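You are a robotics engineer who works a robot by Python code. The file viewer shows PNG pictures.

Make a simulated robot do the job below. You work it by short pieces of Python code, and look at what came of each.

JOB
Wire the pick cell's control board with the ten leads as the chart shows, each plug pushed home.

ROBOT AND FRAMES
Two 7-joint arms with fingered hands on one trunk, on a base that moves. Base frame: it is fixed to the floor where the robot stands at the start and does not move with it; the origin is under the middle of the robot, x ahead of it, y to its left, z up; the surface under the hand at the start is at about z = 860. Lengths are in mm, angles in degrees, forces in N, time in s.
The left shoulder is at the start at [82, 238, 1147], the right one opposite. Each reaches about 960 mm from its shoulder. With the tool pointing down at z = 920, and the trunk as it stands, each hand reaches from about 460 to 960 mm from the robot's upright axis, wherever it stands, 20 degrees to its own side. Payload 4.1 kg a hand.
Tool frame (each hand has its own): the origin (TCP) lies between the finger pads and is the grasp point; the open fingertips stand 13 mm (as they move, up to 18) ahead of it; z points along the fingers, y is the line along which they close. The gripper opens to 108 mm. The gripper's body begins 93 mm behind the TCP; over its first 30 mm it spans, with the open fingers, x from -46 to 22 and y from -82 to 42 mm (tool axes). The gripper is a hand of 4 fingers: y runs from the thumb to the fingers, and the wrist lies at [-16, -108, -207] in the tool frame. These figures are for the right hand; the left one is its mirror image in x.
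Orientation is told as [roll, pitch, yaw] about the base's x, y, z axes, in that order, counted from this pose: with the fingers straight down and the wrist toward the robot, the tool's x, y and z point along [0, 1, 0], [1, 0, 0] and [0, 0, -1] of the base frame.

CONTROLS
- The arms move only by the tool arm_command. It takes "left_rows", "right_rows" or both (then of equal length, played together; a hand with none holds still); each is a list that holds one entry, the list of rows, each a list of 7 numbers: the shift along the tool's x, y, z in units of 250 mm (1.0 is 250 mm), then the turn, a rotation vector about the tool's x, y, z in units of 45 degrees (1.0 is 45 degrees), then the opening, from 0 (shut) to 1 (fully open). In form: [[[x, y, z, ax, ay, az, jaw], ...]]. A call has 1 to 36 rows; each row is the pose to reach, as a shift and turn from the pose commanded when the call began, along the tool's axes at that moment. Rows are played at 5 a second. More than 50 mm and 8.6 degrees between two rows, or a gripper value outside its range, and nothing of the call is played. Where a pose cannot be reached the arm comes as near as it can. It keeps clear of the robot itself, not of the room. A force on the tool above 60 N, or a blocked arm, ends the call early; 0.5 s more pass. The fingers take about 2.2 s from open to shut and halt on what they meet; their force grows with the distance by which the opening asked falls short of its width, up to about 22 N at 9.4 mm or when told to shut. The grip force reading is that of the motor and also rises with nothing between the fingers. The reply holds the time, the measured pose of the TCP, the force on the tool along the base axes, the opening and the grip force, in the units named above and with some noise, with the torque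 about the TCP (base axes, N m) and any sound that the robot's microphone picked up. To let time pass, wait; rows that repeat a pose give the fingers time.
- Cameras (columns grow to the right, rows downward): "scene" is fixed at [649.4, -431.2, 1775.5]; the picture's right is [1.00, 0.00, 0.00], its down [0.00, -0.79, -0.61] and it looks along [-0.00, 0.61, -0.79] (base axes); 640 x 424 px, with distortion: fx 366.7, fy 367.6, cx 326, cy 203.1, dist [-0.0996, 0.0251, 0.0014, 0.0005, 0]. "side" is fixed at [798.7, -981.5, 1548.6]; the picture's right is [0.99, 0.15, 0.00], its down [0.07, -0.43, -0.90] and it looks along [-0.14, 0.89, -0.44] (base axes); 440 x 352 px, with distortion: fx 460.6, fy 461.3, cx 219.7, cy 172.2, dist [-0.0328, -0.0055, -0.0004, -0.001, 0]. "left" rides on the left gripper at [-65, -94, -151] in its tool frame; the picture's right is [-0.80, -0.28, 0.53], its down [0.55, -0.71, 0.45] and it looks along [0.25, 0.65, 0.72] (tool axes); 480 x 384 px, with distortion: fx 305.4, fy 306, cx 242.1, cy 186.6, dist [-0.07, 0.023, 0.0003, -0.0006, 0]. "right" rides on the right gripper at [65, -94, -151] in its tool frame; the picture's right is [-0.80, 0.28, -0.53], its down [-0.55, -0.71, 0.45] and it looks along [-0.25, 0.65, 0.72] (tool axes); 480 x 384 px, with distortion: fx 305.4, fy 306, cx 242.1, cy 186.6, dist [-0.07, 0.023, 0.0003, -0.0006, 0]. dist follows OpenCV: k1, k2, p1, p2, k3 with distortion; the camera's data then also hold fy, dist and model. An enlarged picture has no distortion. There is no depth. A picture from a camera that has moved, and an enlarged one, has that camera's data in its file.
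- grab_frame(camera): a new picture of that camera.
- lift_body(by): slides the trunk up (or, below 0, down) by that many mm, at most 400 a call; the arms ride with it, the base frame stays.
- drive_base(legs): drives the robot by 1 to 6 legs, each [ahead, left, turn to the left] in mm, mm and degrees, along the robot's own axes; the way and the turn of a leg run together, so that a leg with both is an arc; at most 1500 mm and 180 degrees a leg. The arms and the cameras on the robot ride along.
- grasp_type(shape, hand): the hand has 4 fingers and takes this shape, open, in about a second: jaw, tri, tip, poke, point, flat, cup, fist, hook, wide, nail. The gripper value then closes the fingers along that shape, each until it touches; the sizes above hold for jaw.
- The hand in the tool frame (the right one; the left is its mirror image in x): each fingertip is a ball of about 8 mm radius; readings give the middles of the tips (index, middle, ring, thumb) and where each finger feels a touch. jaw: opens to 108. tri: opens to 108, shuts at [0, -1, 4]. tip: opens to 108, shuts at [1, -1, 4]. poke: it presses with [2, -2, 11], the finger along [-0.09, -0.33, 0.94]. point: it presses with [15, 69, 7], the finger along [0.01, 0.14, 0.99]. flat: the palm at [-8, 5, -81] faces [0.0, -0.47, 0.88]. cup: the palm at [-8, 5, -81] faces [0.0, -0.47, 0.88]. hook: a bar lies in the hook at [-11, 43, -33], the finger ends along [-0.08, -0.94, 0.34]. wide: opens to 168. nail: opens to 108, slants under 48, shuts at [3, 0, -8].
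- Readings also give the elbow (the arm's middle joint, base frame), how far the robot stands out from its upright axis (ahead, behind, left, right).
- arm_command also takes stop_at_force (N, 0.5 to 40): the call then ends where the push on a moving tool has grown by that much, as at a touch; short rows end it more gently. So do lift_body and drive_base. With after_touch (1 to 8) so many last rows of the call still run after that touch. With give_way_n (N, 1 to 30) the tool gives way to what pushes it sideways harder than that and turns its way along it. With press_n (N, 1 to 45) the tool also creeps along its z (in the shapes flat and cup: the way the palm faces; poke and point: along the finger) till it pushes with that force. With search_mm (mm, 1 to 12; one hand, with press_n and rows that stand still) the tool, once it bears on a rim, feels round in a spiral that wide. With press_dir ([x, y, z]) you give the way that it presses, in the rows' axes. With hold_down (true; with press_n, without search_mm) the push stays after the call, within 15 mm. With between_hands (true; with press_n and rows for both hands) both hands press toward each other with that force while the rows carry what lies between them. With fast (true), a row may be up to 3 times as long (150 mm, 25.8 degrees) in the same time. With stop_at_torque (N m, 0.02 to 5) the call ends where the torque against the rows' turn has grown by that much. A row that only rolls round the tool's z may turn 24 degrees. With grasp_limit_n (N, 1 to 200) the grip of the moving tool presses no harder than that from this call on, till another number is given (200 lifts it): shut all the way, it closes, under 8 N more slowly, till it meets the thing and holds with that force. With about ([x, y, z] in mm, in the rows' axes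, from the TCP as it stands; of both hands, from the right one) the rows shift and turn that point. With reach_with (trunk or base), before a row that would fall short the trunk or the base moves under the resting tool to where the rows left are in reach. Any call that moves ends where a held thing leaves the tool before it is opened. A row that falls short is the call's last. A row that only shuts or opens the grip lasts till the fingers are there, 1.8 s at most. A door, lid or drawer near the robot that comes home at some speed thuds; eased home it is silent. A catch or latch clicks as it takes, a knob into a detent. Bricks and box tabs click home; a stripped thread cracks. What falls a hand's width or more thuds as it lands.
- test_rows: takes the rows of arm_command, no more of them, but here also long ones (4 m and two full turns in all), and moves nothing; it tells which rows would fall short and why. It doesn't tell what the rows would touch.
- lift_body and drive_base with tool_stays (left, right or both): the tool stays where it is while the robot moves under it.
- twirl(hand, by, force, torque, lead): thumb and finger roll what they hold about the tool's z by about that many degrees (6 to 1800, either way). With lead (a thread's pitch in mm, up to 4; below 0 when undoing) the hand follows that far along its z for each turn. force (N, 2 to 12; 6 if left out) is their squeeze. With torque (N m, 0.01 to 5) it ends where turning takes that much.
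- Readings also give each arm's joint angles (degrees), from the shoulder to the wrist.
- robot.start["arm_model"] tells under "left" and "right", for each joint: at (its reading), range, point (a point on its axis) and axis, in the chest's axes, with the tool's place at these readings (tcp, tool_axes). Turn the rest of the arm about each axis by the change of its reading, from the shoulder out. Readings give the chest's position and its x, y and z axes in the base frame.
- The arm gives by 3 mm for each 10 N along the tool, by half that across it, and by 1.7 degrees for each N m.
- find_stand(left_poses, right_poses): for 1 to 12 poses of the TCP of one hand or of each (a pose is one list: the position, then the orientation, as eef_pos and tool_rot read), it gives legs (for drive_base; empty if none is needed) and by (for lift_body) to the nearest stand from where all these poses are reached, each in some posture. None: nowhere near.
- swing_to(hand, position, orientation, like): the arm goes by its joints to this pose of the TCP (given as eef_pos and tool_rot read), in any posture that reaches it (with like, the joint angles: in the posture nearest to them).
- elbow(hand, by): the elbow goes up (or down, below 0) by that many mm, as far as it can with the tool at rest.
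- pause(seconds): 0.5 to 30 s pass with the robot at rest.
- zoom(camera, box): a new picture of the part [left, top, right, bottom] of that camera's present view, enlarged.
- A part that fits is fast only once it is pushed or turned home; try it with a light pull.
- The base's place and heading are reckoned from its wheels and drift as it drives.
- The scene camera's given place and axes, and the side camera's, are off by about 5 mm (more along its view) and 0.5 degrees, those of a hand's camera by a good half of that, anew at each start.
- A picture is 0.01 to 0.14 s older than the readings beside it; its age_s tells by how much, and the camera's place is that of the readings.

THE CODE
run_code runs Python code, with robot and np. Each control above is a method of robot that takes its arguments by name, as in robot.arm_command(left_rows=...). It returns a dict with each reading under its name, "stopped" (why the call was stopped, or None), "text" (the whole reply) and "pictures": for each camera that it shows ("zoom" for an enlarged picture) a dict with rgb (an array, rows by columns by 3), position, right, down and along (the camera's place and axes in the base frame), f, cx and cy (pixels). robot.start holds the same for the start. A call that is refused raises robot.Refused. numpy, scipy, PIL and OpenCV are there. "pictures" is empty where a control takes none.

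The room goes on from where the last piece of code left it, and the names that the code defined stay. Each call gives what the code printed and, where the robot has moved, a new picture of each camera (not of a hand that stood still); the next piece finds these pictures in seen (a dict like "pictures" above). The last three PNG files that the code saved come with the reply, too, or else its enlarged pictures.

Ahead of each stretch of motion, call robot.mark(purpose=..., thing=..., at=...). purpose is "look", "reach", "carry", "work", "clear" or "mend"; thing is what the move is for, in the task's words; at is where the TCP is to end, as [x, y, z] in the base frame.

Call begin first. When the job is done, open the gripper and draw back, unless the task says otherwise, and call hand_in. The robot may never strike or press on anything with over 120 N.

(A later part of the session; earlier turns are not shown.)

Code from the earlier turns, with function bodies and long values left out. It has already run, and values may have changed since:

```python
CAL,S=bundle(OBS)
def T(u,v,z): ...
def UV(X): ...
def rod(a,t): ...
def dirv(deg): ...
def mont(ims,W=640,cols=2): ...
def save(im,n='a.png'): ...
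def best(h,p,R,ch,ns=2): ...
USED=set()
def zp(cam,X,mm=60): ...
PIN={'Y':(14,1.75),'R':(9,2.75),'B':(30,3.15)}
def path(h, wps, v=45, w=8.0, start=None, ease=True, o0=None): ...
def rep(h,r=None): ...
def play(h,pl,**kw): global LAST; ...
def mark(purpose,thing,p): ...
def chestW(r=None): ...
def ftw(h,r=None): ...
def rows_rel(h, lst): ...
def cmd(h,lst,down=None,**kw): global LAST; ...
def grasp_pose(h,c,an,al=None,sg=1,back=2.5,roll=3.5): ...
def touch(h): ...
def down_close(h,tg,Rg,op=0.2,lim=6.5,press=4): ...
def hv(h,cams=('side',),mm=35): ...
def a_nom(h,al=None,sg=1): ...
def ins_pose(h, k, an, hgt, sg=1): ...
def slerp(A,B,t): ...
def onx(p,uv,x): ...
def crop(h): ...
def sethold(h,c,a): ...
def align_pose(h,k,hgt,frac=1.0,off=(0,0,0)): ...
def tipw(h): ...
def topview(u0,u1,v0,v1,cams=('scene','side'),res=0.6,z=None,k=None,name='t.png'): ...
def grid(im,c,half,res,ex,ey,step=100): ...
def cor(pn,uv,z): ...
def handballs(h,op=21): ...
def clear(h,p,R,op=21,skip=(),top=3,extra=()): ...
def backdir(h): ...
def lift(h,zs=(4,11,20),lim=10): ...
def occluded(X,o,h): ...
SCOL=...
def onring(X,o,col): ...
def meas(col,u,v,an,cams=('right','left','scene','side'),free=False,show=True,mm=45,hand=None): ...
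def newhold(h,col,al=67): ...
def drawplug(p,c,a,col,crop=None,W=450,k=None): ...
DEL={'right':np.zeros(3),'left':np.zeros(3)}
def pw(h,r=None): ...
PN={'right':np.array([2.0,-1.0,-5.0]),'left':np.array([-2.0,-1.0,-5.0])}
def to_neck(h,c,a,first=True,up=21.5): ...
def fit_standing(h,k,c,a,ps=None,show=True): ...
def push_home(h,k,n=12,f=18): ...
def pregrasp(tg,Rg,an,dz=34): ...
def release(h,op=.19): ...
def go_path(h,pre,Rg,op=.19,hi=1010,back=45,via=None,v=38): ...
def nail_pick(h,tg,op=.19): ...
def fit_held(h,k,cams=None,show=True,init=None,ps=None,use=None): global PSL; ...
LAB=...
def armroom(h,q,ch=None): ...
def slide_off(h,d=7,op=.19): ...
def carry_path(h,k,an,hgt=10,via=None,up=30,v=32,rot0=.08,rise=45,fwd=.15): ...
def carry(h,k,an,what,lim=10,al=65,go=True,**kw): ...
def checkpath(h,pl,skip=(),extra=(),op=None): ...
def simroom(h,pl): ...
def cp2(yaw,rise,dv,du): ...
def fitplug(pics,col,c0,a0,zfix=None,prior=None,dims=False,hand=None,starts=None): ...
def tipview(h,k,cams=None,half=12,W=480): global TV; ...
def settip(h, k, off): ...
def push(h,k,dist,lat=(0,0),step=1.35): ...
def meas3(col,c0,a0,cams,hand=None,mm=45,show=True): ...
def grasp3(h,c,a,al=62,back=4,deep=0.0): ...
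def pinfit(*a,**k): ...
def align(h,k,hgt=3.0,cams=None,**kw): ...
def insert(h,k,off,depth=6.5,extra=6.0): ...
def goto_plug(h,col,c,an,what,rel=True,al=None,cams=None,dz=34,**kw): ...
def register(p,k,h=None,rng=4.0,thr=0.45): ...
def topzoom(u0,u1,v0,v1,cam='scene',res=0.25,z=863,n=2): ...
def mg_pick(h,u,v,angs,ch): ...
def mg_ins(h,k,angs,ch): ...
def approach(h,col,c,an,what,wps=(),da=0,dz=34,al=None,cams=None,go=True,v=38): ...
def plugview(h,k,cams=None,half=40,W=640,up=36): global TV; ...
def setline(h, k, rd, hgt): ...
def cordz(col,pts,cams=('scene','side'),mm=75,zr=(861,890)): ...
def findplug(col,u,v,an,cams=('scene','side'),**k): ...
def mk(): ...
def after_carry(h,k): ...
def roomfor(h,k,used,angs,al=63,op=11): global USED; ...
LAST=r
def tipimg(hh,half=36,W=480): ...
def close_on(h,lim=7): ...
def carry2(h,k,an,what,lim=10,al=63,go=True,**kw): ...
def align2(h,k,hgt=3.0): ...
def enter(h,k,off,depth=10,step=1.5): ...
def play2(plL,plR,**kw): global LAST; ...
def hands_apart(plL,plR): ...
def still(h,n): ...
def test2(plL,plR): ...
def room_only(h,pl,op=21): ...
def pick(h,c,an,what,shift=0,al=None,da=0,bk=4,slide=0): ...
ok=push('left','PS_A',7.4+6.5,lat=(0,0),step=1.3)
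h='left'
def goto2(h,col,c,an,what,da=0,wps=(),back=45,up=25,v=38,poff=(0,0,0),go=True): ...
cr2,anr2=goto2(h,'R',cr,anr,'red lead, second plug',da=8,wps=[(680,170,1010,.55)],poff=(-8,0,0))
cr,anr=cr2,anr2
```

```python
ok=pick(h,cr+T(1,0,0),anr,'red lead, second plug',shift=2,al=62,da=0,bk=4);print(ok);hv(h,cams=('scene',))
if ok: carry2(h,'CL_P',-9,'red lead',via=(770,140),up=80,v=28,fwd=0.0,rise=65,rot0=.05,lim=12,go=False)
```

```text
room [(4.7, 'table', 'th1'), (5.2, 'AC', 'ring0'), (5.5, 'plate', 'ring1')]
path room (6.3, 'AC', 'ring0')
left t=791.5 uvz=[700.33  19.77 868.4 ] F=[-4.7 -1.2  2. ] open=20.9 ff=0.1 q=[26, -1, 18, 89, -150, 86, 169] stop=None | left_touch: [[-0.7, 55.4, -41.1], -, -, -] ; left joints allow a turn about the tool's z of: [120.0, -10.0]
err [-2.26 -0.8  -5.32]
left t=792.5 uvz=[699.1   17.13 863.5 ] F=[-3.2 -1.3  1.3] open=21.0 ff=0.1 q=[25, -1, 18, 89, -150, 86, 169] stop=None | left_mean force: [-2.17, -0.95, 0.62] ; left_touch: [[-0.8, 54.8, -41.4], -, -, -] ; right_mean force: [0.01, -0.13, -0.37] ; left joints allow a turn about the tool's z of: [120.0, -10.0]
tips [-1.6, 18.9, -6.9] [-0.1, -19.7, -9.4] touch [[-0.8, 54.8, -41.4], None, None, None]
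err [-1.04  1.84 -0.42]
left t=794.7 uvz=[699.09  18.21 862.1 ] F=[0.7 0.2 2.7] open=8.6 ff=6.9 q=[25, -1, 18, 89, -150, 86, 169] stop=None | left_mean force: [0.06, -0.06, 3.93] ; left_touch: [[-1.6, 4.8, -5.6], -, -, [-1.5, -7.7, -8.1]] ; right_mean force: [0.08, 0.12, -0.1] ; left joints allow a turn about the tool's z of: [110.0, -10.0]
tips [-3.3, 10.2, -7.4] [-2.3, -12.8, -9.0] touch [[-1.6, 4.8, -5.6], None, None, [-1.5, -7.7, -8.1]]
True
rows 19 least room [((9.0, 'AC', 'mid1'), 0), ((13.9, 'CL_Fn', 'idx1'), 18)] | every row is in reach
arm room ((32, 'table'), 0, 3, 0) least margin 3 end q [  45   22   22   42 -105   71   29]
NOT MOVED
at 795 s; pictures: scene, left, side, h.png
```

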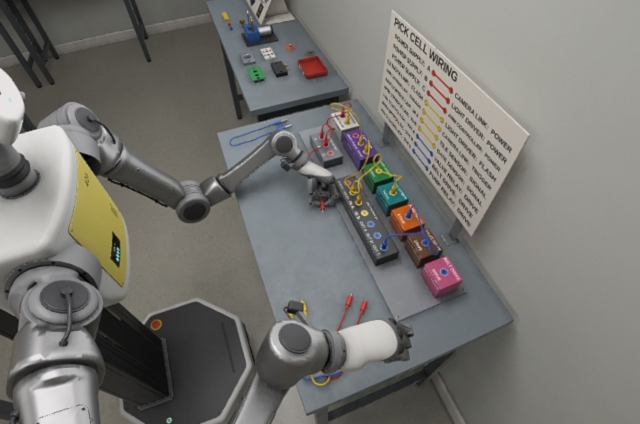

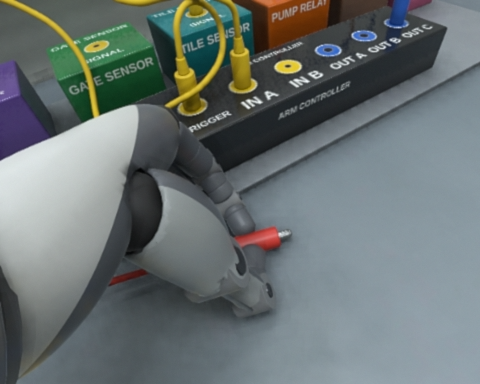

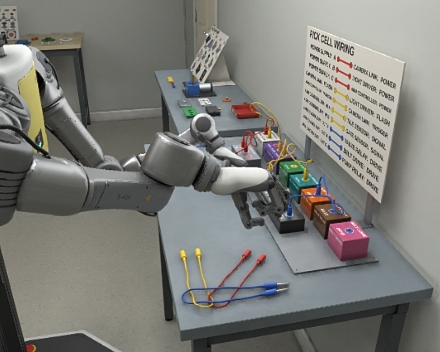

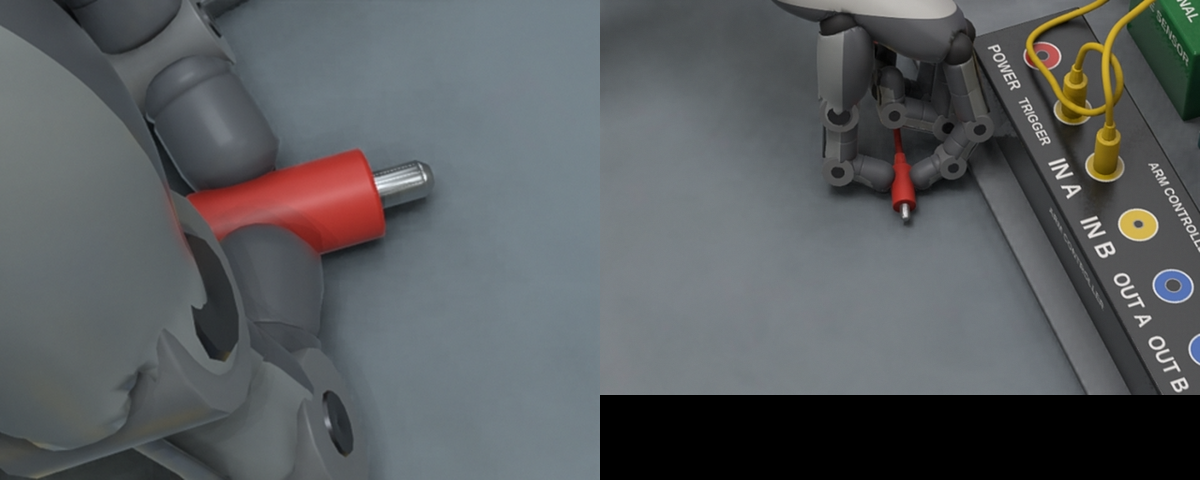

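```python
psb=[zp(cm,T(860,250,990),110) for cm in ('side','scene')]
k='CL_P';newhold(h,'R',63);ph,Ri=ins_pose(h,k,-9,10);p0,Rs=pw(h)
pl=[(p0+T(-1,0,4),Rs,0.),(p0+T(-3,0,11),Rs,0.)]+path(h,[(T(690,40,930),slerp(Rs,Ri,.1)),(T(745,150,1005),slerp(Rs,Ri,.6)),(T(850,212,995),slerp(Rs,Ri,.95)),(ph,Ri)],v=26,w=7,start=(p0+T(-3,0,11),Rs),o0=0)
ok=checkpath(h,pl[2:],op=11);ar=simroom(h,pl)
if ok and ar>15:
    mark('carry','red lead to '+LAB[k],ph);r=play(h,pl,grasp_limit_n=12);after_carry(h,k)
    psa=[zp(cm,T(860,250,990),110) for cm in ('side','scene')]
    save(mont([(255*(p['rgb']/255.)**.8).astype(np.uint8) for p in psb+psa if p is not None],600,2),'a.png')
```

```text
rows 21 least room [((13.9, 'CL_Fn', 'idx1'), 20), ((14.1, 'AC', 'mid1'), 0)] | every row is in reach
arm room ((32, 'table'), 0, 3, 0) least margin 3 end q [  45   23   20   41 -104   70   29]
left t=800.4 uvz=[904.59 214.76 959.9 ] F=[ 0.6 -0.1  0.1] open=5.5 ff=11.7 q=[44, 25, 12, 42, -96, 67, 30] stop=None | left_touch: [[-1.8, 5.5, -3.5], -, -, [-1.0, -7.3, -3.5]] ; left joints allow a turn about the tool's z of: [210.0, -120.0]
tips [-5.1, 10.0, -7.8] [-2.3, -11.8, -8.8] touch [[-1.8, 5.5, -3.5], None, None, [-1.0, -7.3, -3.5]]
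reg [-1.05 -1.25  0.02] 0.4428307801868639
tip expected [ 1.08 -1.3   8.92]
left right= [-0.64 -0.77  0.  ] px/mm 10.0
side right= [ 0.94 -0.34 -0.  ] px/mm 10.0
at 800 s; pictures: scene, left, side, m.png, a.png
```

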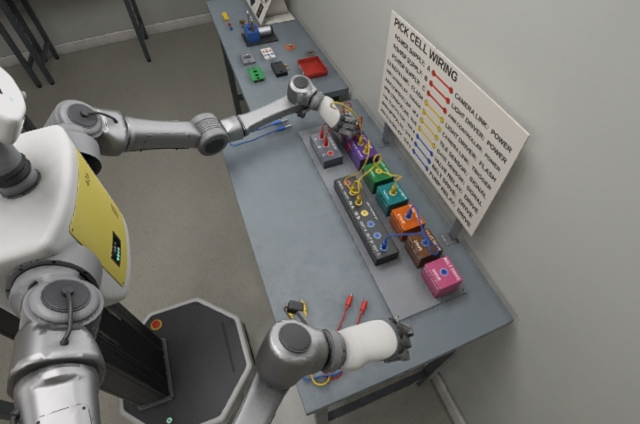

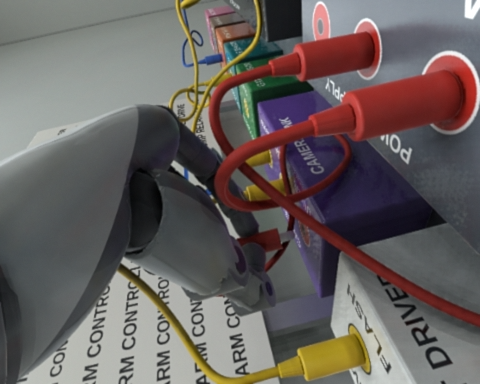

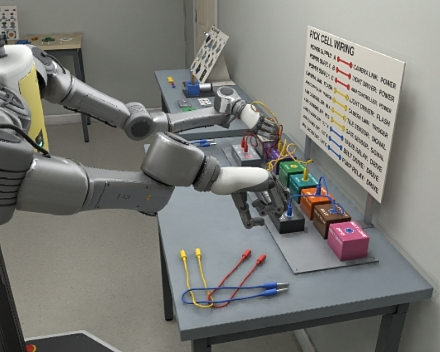

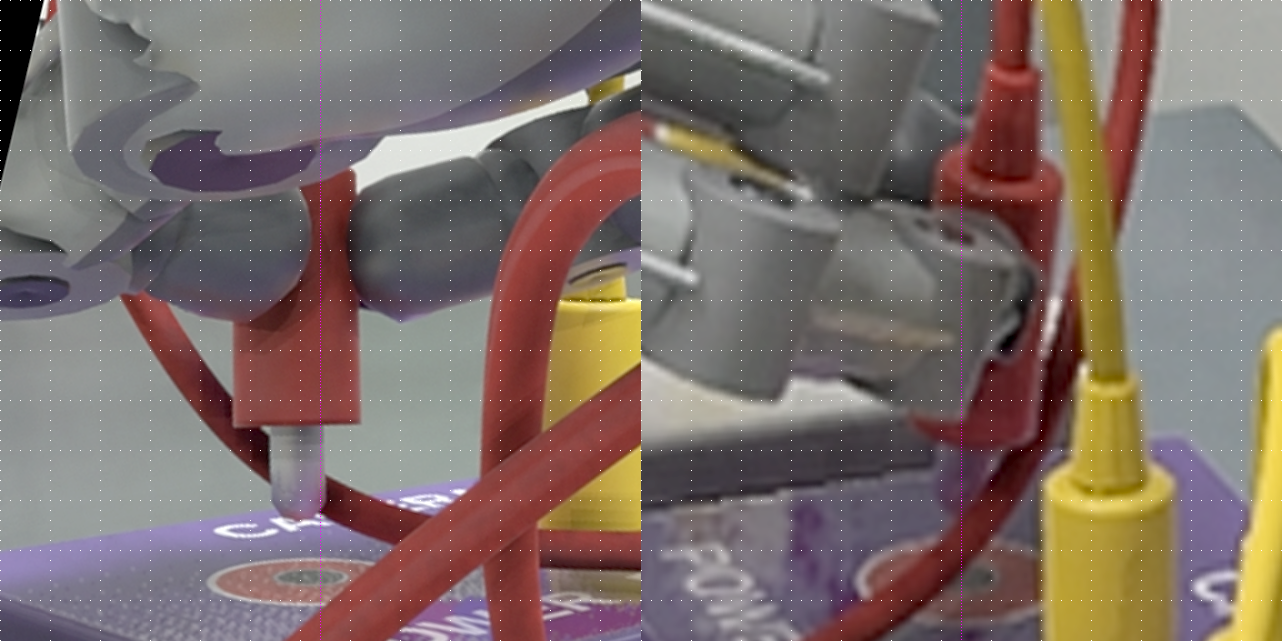

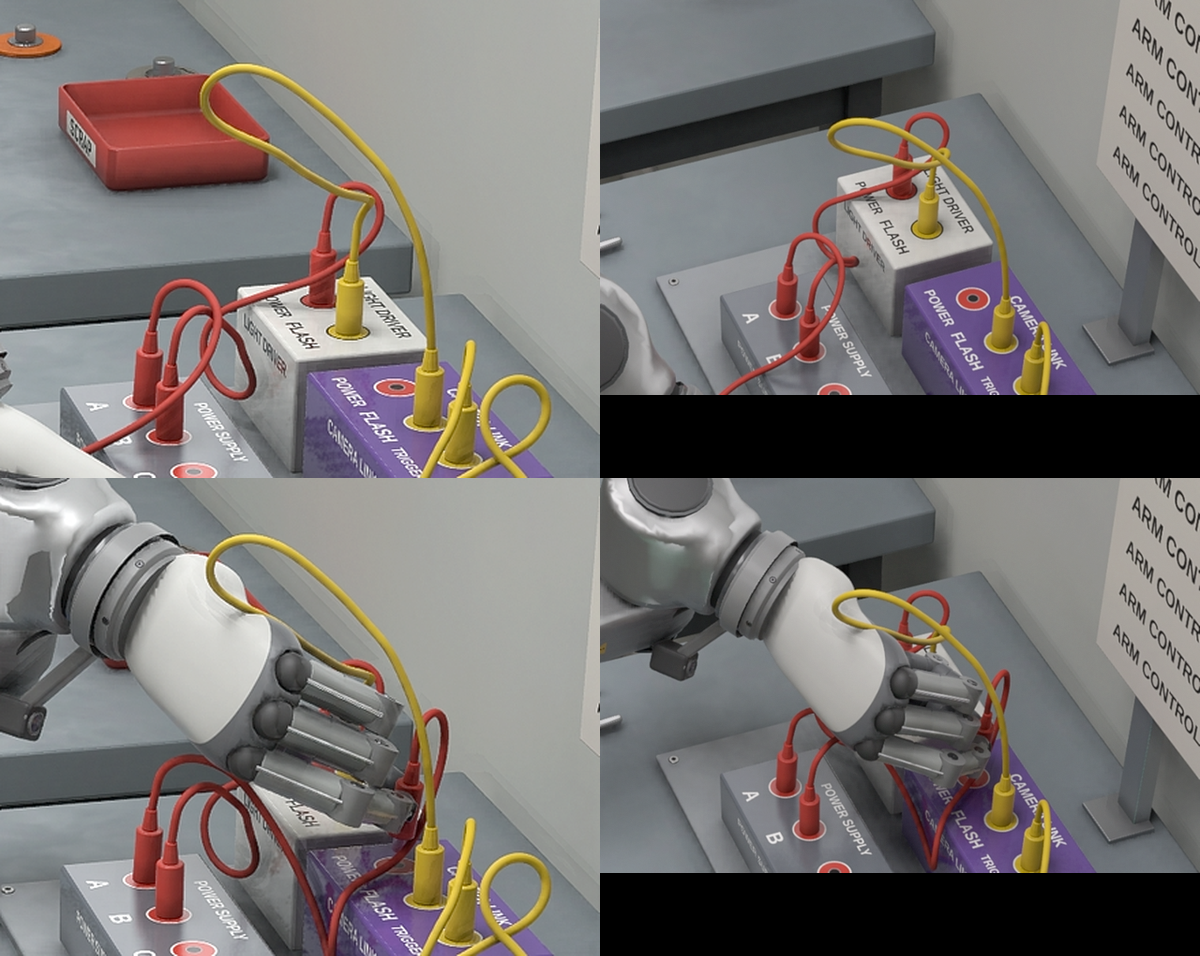

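```python
setline('left','CL_P',{'left':(-1.35,0.5),'side':(0.2,-5.6)},5.9)
def align3(h,k,hgt,yaw,go=True):
    pa,Ra=align_pose(h,k,hgt);Rz=rod(np.array([0,0,1.]),np.radians(yaw));pa=S[k]+Rz@(pa-S[k]);Ra=Rz@Ra
    pl=path(h,[(pa+[0,0,2],Ra),(pa,Ra)],v=5,w=4.5);L=PIN[SCOL[k]][0]
    print('room',clear(h,pa,Ra,op=11,top=2),'seated',clear(h,pa-[0,0,hgt+L],Ra,op=11,top=4));ok=checkpath(h,pl+[(pa-[0,0,hgt+L],Ra,0.)],op=11);simroom(h,pl)
    if not(go and ok): print('NOT MOVED');return
    r=play(h,pl);touch(h)
    p=zp(h,S[k]+[0,0,15],40);q,d,f=register(p,k,None);print('reg',None if d is None else UV(d),f)
    if d is not None: DEL[h]=d
    print('tip expected',UV(tipw(h)-S[k]))
    if SCOL[k]=='B': plugview(h,k,up=32)
    else: plugview(h,k,up=18,half=25)
align3('left','CL_P',3.5,-19)
```

```text
tip [0.65 1.22 5.9 ] tilt [-4.74  3.32] held [-5.33 -3.09 -0.06] [-0.92 -0.12  0.37]
room [(13.8, 'LD_Fn', 'th1'), (16.3, 'LD_F', 'th1')] seated [(10.4, 'LD_F', 'th1'), (10.7, 'CL', 'th0'), (11.1, 'LD', 'th1'), (12.2, 'LD_Fn', 'th2')]
rows 8 least room [((10.4, 'LD_F', 'th1'), 7), ((13.6, 'CL_Fn', 'idx1'), 0)] | ['left hand would fall short: row 6, 7, 8 (row 6: joint 4 at its end (1 is at the shoulder); short by 2.0 mm and 4.0 degrees; the last pose is in reach with the trunk moved by -50.0 mm; with reach_with the robot looks for a place from which the rows are in reach)', 'left fingertips at the last pose, as now bent (base frame): [[751.0, 514.0, 943.0], [707.0, 536.0, 975.0], [708.0, 541.0, 994.0], [754.0, 535.0, 944.0]]']
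arm room ((82, 'LD'), 4, 3, 10) least margin 3 end q [  59   29   26    5 -103   86    0]
NOT MOVED
at 800 s; pictures: scene, side
```

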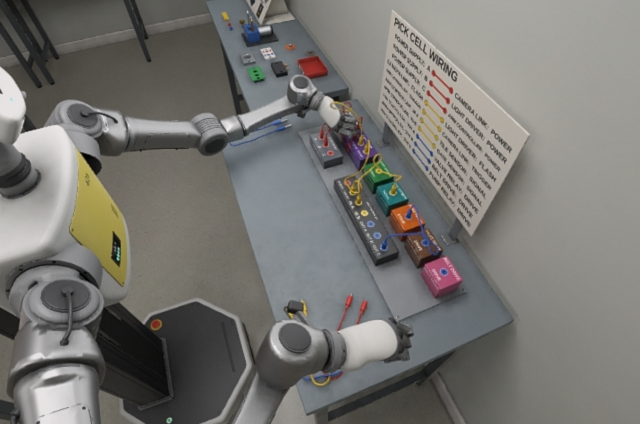

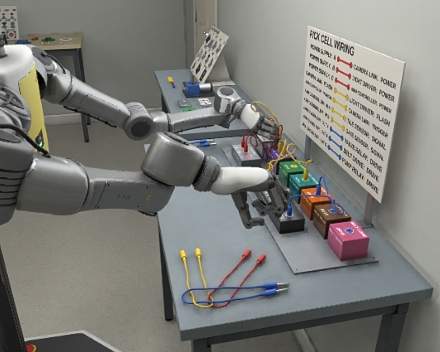

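```python
align3('left','CL_P',3.5,-12)
```

```text
room [(17.3, 'LD_Fn', 'th1'), (18.5, 'LD_F', 'th1')] seated [(10.7, 'CL', 'th0'), (11.0, 'LD', 'th1'), (13.9, 'LD_F', 'th1'), (15.1, 'PS_Bn', 'palmA0')]
rows 6 least room [((10.7, 'CL', 'th0'), 5), ((13.9, 'CL_Fn', 'idx1'), 0)] | every row is in reach
arm room ((80, 'LD'), 4, 14, 0) least margin 14 end q [ 54  28  15  16 -90  80   7]
left t=802.2 uvz=[899.51 213.35 957.22] F=[-0.2 -0.9 -0.2] open=5.5 ff=12.2 q=[52, 27, 14, 20, -90, 79, 9] stop=None | left_touch: [[-1.5, 5.5, -4.2], -, -, [-0.9, -7.0, -4.1]] ; left joints allow a turn about the tool's z of: [160.0, -130.0]
tips [-5.1, 10.0, -7.8] [-2.3, -11.8, -8.8] touch [[-1.5, 5.5, -4.2], None, None, [-0.9, -7.0, -4.1]]
reg [-0.42 -0.26 -0.54] 0.15400634786920941
tip expected [0.17 0.79 2.22]
left right= [-0.78 -0.62  0.  ] px/mm 12.8
side right= [ 0.94 -0.34 -0.  ] px/mm 12.8
at 802 s; pictures: scene, left, side, m.png
```

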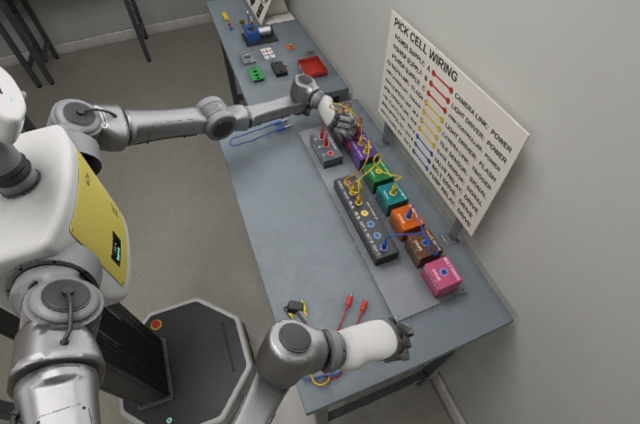

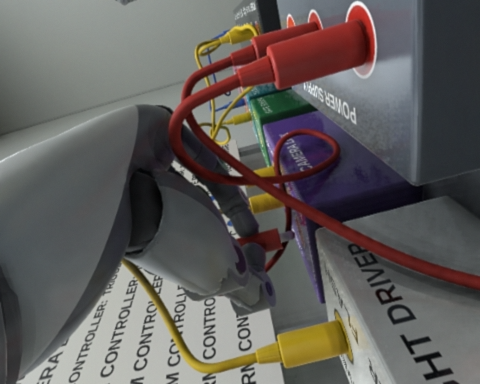

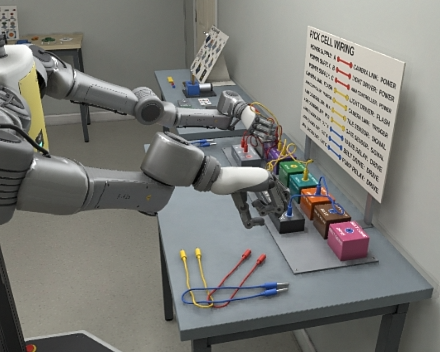

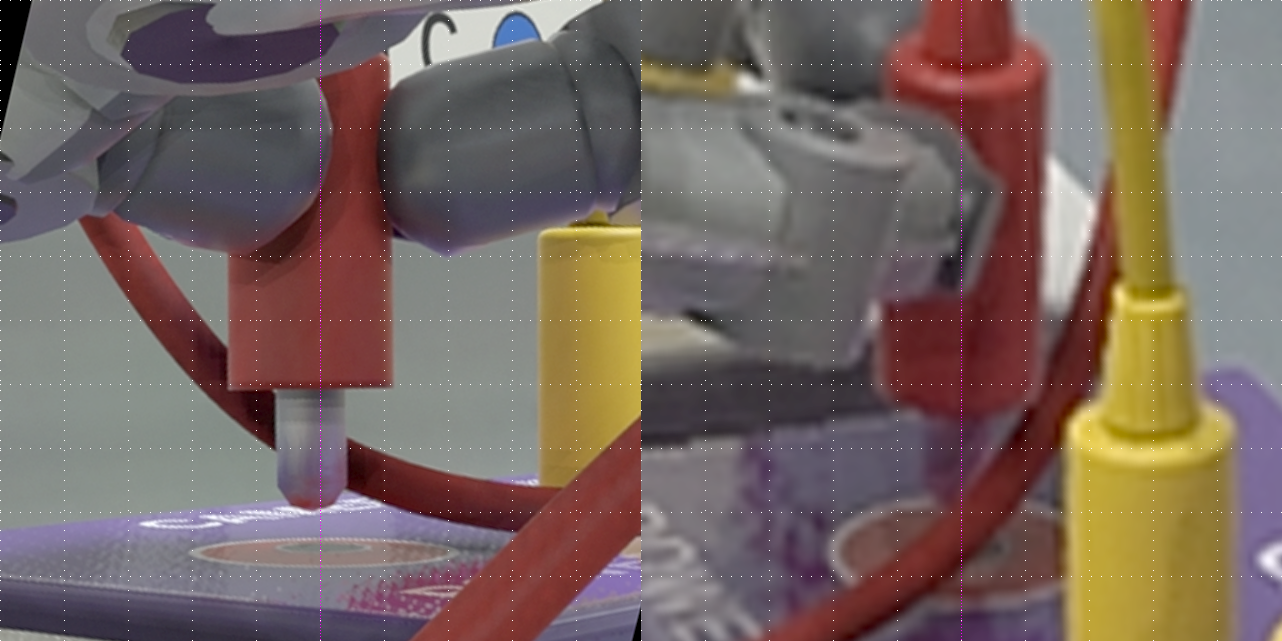

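```python
r=enter('left','CL_P',(0.15,1.5,2.9),depth=6.3,step=1.3)
```

```text
left t=804.5 uvz=[899.74 214.32 949.94] F=[0.4 0.2 4. ] open=5.1 ff=12.3 q=[53, 27, 14, 17, -89, 79, 7] stop=None | left_touch: [[2.3, 4.2, -1.0], -, -, [1.4, -7.0, -2.5]] ; left joints allow a turn about the tool's z of: [160.0, -130.0]
tips [-3.5, 8.6, -7.2] [-2.3, -11.8, -8.8] touch [[2.3, 4.2, -1.0], None, None, [1.4, -7.0, -2.5]]
tip expected [-0.19  0.77 -4.5 ]
left right= [-0.78 -0.63  0.  ] px/mm 12.8
side right= [ 0.94 -0.34 -0.  ] px/mm 12.8
at 804 s; pictures: scene, left, side, m.png
```

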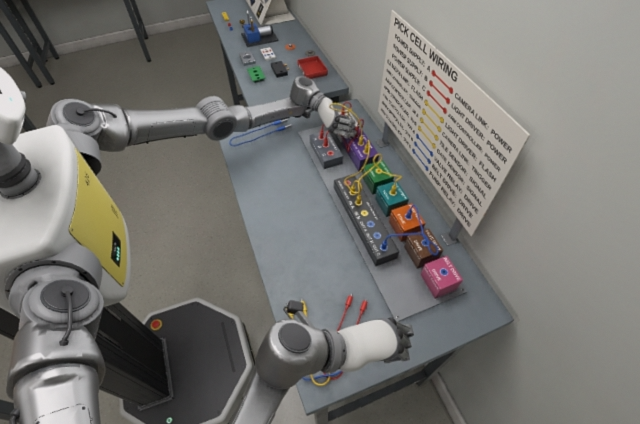

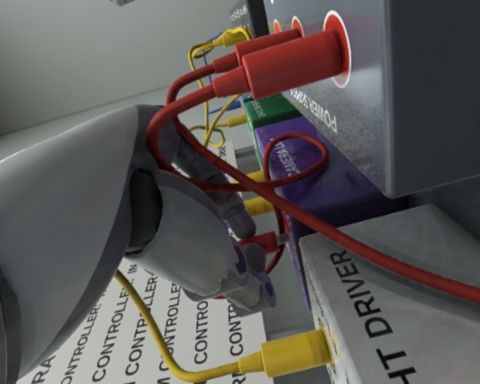

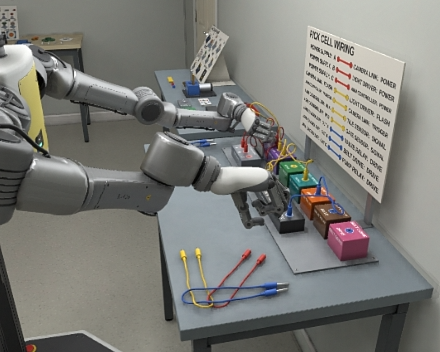

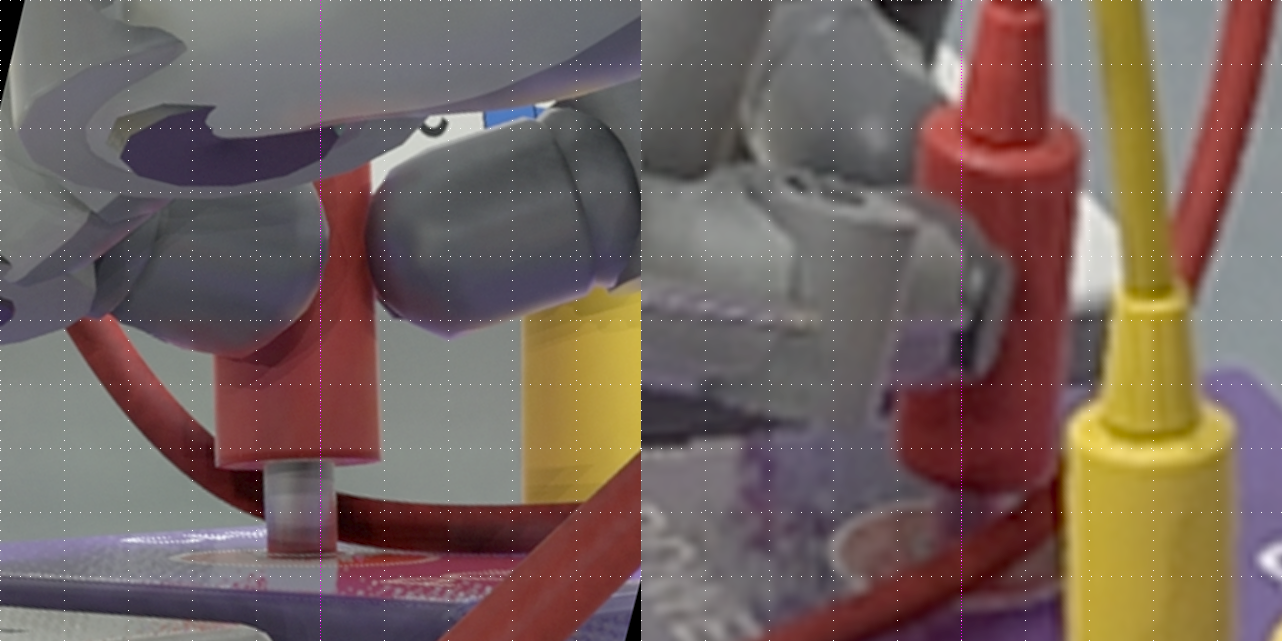

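```python
h='left';k='CL_P';p0,Rs=pw(h);X0=p0+Rs@np.array([0,-1.2,-2.5]);print('axis pt',UV(X0-S[k]))
PG=np.array([-2.5,-.4,-7.6])
def yawR(d): return rod(np.array([0,0,1.]),np.radians(d))
for yw,pit,up in[(25,0,3),(32,0,3),(40,0,3),(32,10,3),(40,10,3),(48,10,3),(40,10,17),(50,10,17)]:
    R=yawR(yw)@Rs;y=R[:,1]*[1,1,0];y/=np.linalg.norm(y)
    Rp=rod(y,np.radians(pit))@R
    if Rp[2,2]>R[2,2]: Rp=rod(y,-np.radians(pit))@R
    tg=X0+[0,0,up]-Rp@PG;print(yw,pit,up,clear(h,tg,Rp,op=16,top=3),round(best(h,tg,Rp,chestW())[0]))
```

```text
axis pt [-0.91 -0.3  24.23]
25 0 3 [(3.5, 'CL_Fn', 'idx1'), (4.3, 'CL_F', 'idx1'), (16.8, 'LD_F', 'th1')] 70
32 0 3 [(0.7, 'CL_Fn', 'idx1'), (2.2, 'CL_F', 'idx1'), (19.3, 'CL', 'th0')] 70
40 0 3 [(-1.3, 'CL_Fn', 'idx1'), (0.9, 'CL_F', 'idx1'), (19.3, 'CL', 'th0')] 67
32 10 3 [(0.4, 'CL_Fn', 'idx1'), (3.2, 'CL_F', 'idx1'), (18.8, 'CL', 'th0')] 67
40 10 3 [(-1.6, 'CL_Fn', 'idx1'), (2.4, 'CL_F', 'idx1'), (18.8, 'CL', 'th0')] 70
48 10 3 [(-3.8, 'CL_Fn', 'idx1'), (2.9, 'CL_F', 'idx1'), (18.8, 'CL', 'th0')] 70
40 10 17 [(5.9, 'CL_Fn', 'idx1'), (14.6, 'CL_F', 'idx1'), (26.7, 'LD_Fn', 'th1')] 70
50 10 17 [(6.7, 'CL_Fn', 'idx1'), (15.1, 'CL_F', 'idx1'), (30.0, 'CL_Tn', 'idx2')] 67
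at 804 s; pictures: none, as the robot has not moved
```

```python
print(PN)
R=yawR(52)@Rs;y=R[:,1]*[1,1,0];y/=np.linalg.norm(y);Rp=rod(y,np.radians(9))@R
if Rp[2,2]>R[2,2]: Rp=rod(y,-np.radians(9))@R
XN=X0+T(1.0,-.4,17)
def about(Xa,Xb,Pa,Pb,Ra,Rb,n,op):
    out=[]
    for i in range(1,n+1):
        s=i/n;s2=s*s*(3-2*s)*.5+s*.5;R_=slerp(Ra,Rb,s2);sz=min(1,s*1.8)
        out.append((Xa+(Xb-Xa)*sz-R_@(Pa+(Pb-Pa)*s2),R_,op))
    return out
pl=about(X0,XN,np.array([0,-1.2,-2.5]),PN[h],Rs,Rp,9,.18)
ok=checkpath(h,pl);ar=simroom(h,pl)
if ok and ar>15:
    mark('mend','red plug in '+LAB[k]+', its cable under the rim',pl[-1][0])
    cmd(h,[((0,0,0.8),.18)],grasp_limit_n=200);r=play(h,pl);touch(h)
    p=zp(h,S[k]+[0,0,15],40);q,d,f=register(p,k,None);print('reg',None if d is None else UV(d),f)
    if d is not None: DEL[h]=d
    p0,Rs=pw(h);print('pinch pt',UV(p0+Rs@PN[h]-S[k]));plugview(h,k,up=26,half=32)
```

```text
{'right': array([ 2., -1., -5.]), 'left': array([-2., -1., -5.])}
rows 9 least room [((4.7, 'CL_Fn', 'idx1'), 6), ((5.1, 'CL_Fn', 'idx1'), 7)] | every row is in reach
arm room ((62, 'table'), 8, 22, 0) least margin 22 end q [  35   20    9   72 -142   42   93]
left t=805.8 uvz=[899.51 214.3  947.84] F=[1.5 0.9 1.3] open=18.2 ff=0.1 q=[52, 27, 14, 18, -89, 79, 7] stop=None | left joints allow a turn about the tool's z of: [160.0, -130.0]
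left t=808.1 uvz=[903.24 217.59 969.54] F=[-2.4  0.   0.5] open=18.7 ff=0.0 q=[34, 17, 12, 74, -143, 43, 89] stop=None | left joints allow a turn about the tool's z of: [290.0, -80.0]
tips [-2.2, 17.0, -8.0] [-0.7, -18.2, -9.4] touch None
reg [ 0.15 -3.43  0.53] 0.2809722235154984
pinch pt [-0.25 -4.79 44.14]
left right= [ 0.02 -1.    0.  ] px/mm 10.0
side right= [ 0.94 -0.34 -0.  ] px/mm 10.0
at 808 s; pictures: scene, left, side, m.png
```

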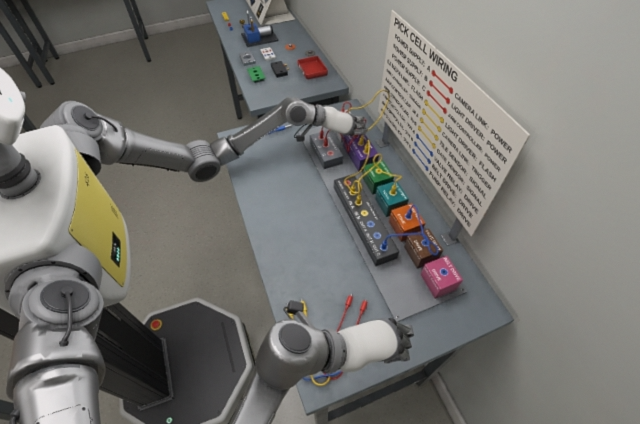

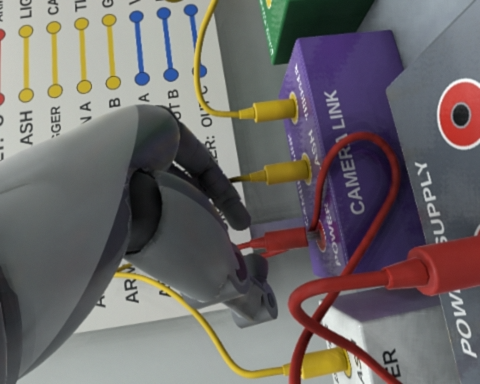

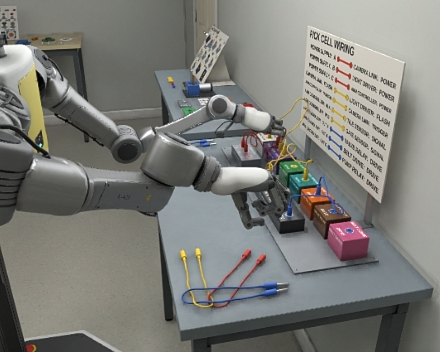

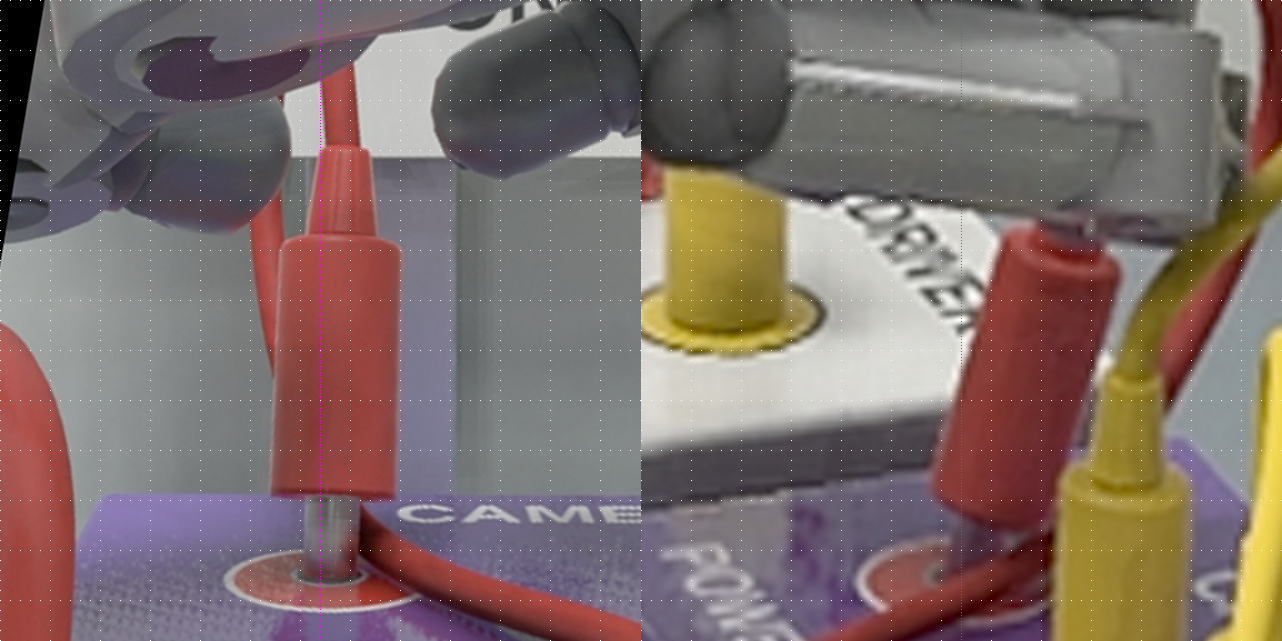

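```python
DEL[h]=DEL[h]+T(0,0.9,0);p0,Rs=pw(h);PNN=np.array([-2,-.6,-6.8])
XN=S[k]+T(11.8,-1.1,41.0);R=yawR(-12)@Rs;tg=XN-R@PNN
print(UV(tg-p0),clear(h,tg,R,op=16,top=3))
pl=path(h,[(tg,R,.18)],v=5,w=4)
if checkpath(h,pl,op=16):
    r=play(h,pl);touch(h)
    p=zp(h,S[k]+[0,0,15],40);q,d,f=register(p,k,None);print('reg',None if d is None else UV(d),f)
    if d is not None: DEL[h]=d
    p0,Rs=pw(h);print('pinch pt',UV(p0+Rs@PNN-S[k]));plugview(h,k,cams=(h,'side','scene'),up=30,half=32,W=480)
```

```text
[13.69  2.47 -4.11] [(7.4, 'CL_Fn', 'idx1'), (15.7, 'CL_F', 'idx1'), (24.1, 'LD_Fn', 'th1')]
rows 5 least room [((7.0, 'CL_Fn', 'idx1'), 1), ((7.1, 'CL_Fn', 'idx1'), 0)] | every row is in reach
left t=809.4 uvz=[916.34 216.24 964.03] F=[-1.  -0.8  1.7] open=18.6 ff=0.0 q=[37, 21, 11, 62, -121, 45, 68] stop=None | left joints allow a turn about the tool's z of: [270.0, -70.0]
tips [-2.3, 18.0, -6.9] [-0.7, -18.2, -9.4] touch None
reg [-1.07 -2.56 -1.39] 0.20831109070954396
pinch pt [ 9.41 -1.97 37.31]
left right= [-0.22 -0.97  0.  ] px/mm 7.5
side right= [ 0.94 -0.34 -0.  ] px/mm 7.5
scene right= [ 0.89 -0.46  0.  ] px/mm 7.5
at 809 s; pictures: scene, left, side, m.png
```

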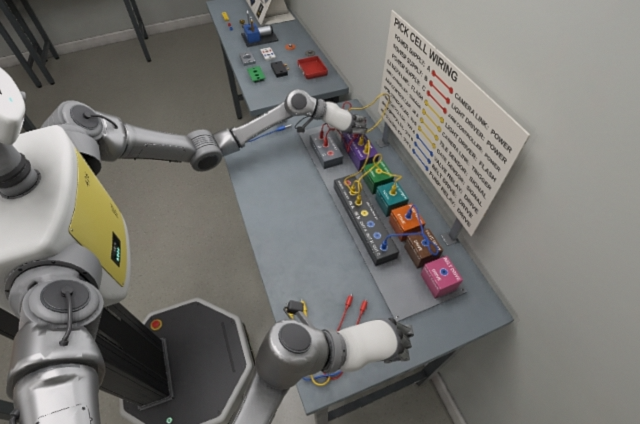

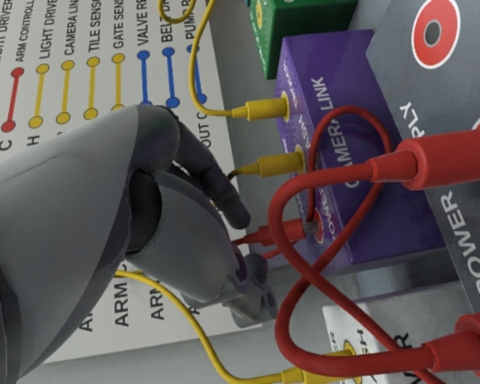

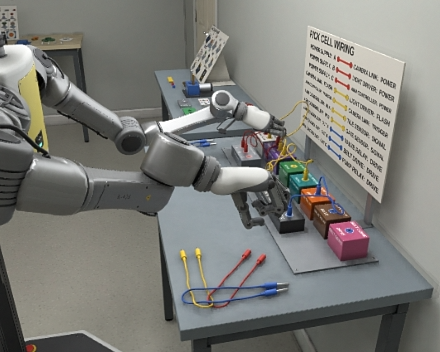

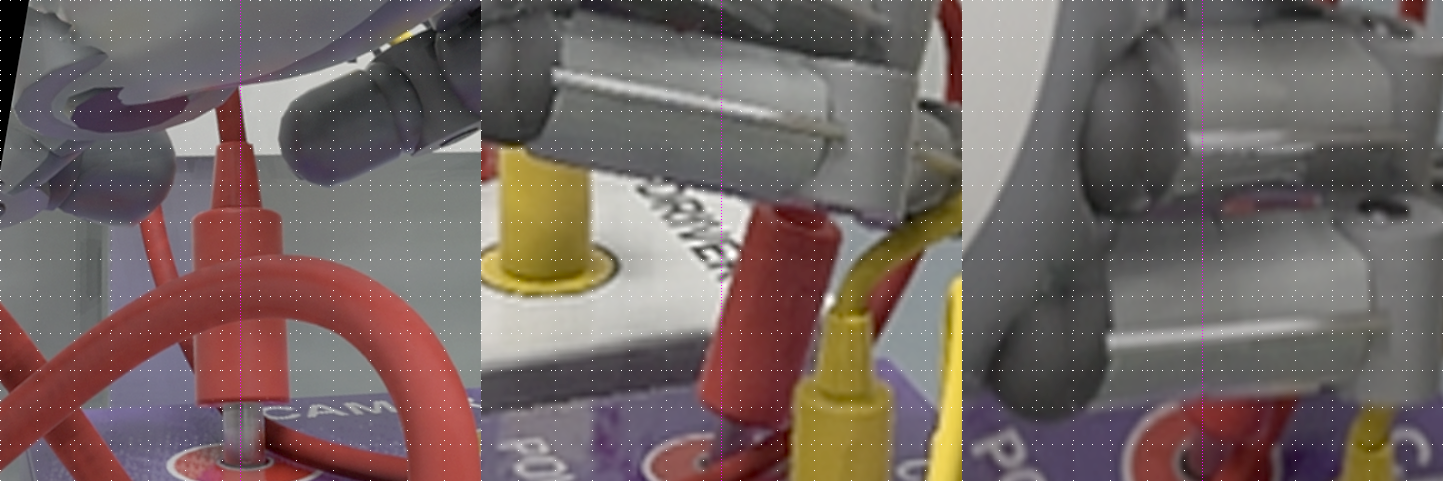

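```python
r=cmd(h,[((0,0,0),0.0)]*2,grasp_limit_n=8);touch(h);plugview(h,k,up=26,half=32)
```

```text
left t=811.1 uvz=[916.11 217.66 961.81] F=[-0.8  1.2  1.7] open=0.0 ff=3.5 q=[37, 21, 11, 62, -121, 45, 68] stop=None | left_mean force: [-0.14, 0.03, 1.61] ; left_touch: [[-1.3, 3.1, -5.0], -, -, [-4.1, -3.2, -3.8]] ; right_mean force: [-0.14, 0.09, 0.11] ; left joints allow a turn about the tool's z of: [270.0, -70.0]
tips [-2.6, 8.1, -6.4] [-2.1, -8.9, -8.5] touch [[-1.3, 3.1, -5.0], None, None, [-4.1, -3.2, -3.8]]
left right= [-0.23 -0.97  0.  ] px/mm 10.0
side right= [ 0.94 -0.34 -0.  ] px/mm 10.0
at 811 s; pictures: scene, left, side, m.png
```

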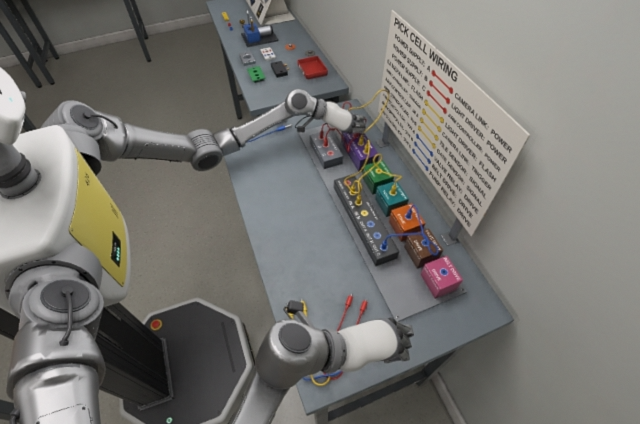

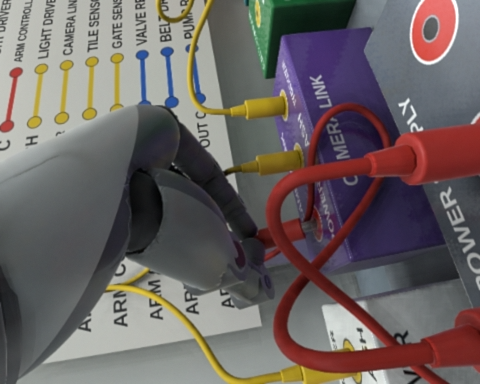

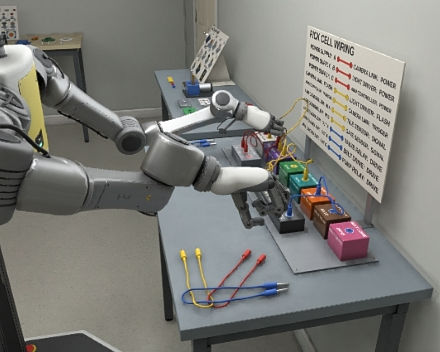

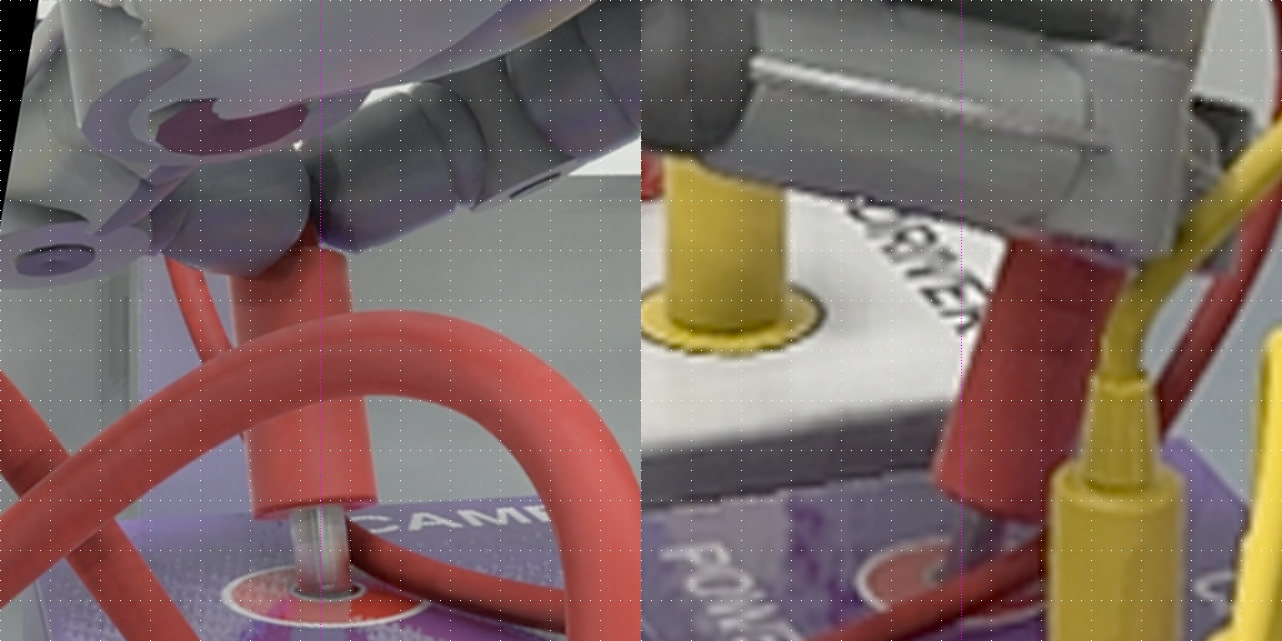

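```python
p0,Rs=pw(h);Pt=np.array([-2.5,0,-4.6]);Xa=p0+Rs@Pt;Xb=Xa+T(-13.8,-1.3,-1.2);Rb=yawR(-42)@Rs
pl=[]
for i in range(1,13):
    s=min(1,i/6);s2=max(0,(i-2)/10);R_=slerp(Rs,Rb,s2);pl.append((Xa+(Xb-Xa)*s-R_@Pt,R_,0.))
ok=checkpath(h,pl,op=4);ar=simroom(h,pl)
if ok and ar>15:
    r=play(h,pl);touch(h)
    p=zp(h,S[k]+[0,0,15],40);q,d,f=register(p,k,None);print('reg',None if d is None else UV(d),f)
    if d is not None: DEL[h]=d
    p0,Rs=pw(h);print('pinch pt',UV(p0+Rs@Pt-S[k]));plugview(h,k,up=22,half=28)
```

```text
rows 12 least room [((4.2, 'CL_Fn', 'idx1'), 1), ((4.5, 'CL_Fn', 'idx1'), 0)] | every row is in reach
arm room ((70, 'table'), 1, 43, 0) least margin 3 end q [ 61  30  13   5 -96  81   9]
left t=814.0 uvz=[903.19 211.9  962.81] F=[0.9 1.1 4.5] open=0.0 ff=7.4 q=[62, 30, 11, 3, -94, 82, 8] stop=None | left_touch: [[-3.9, 3.4, -3.4], -, -, [-5.0, -2.9, -0.9]] ; left joints allow a turn about the tool's z of: [0.0, -150.0]
tips [-4.4, 8.1, -6.7] [-2.1, -8.5, -8.1] touch [[-3.9, 3.4, -3.4], None, None, [-5.0, -2.9, -0.9]]
reg [-2.17 -1.19 -0.99] 0.23779378136179938
pinch pt [-1.7  -1.38 36.87]
left right= [-0.81 -0.58  0.  ] px/mm 11.428571428571429
side right= [ 0.94 -0.34 -0.  ] px/mm 11.428571428571429
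at 814 s; pictures: scene, left, side, m.png
```

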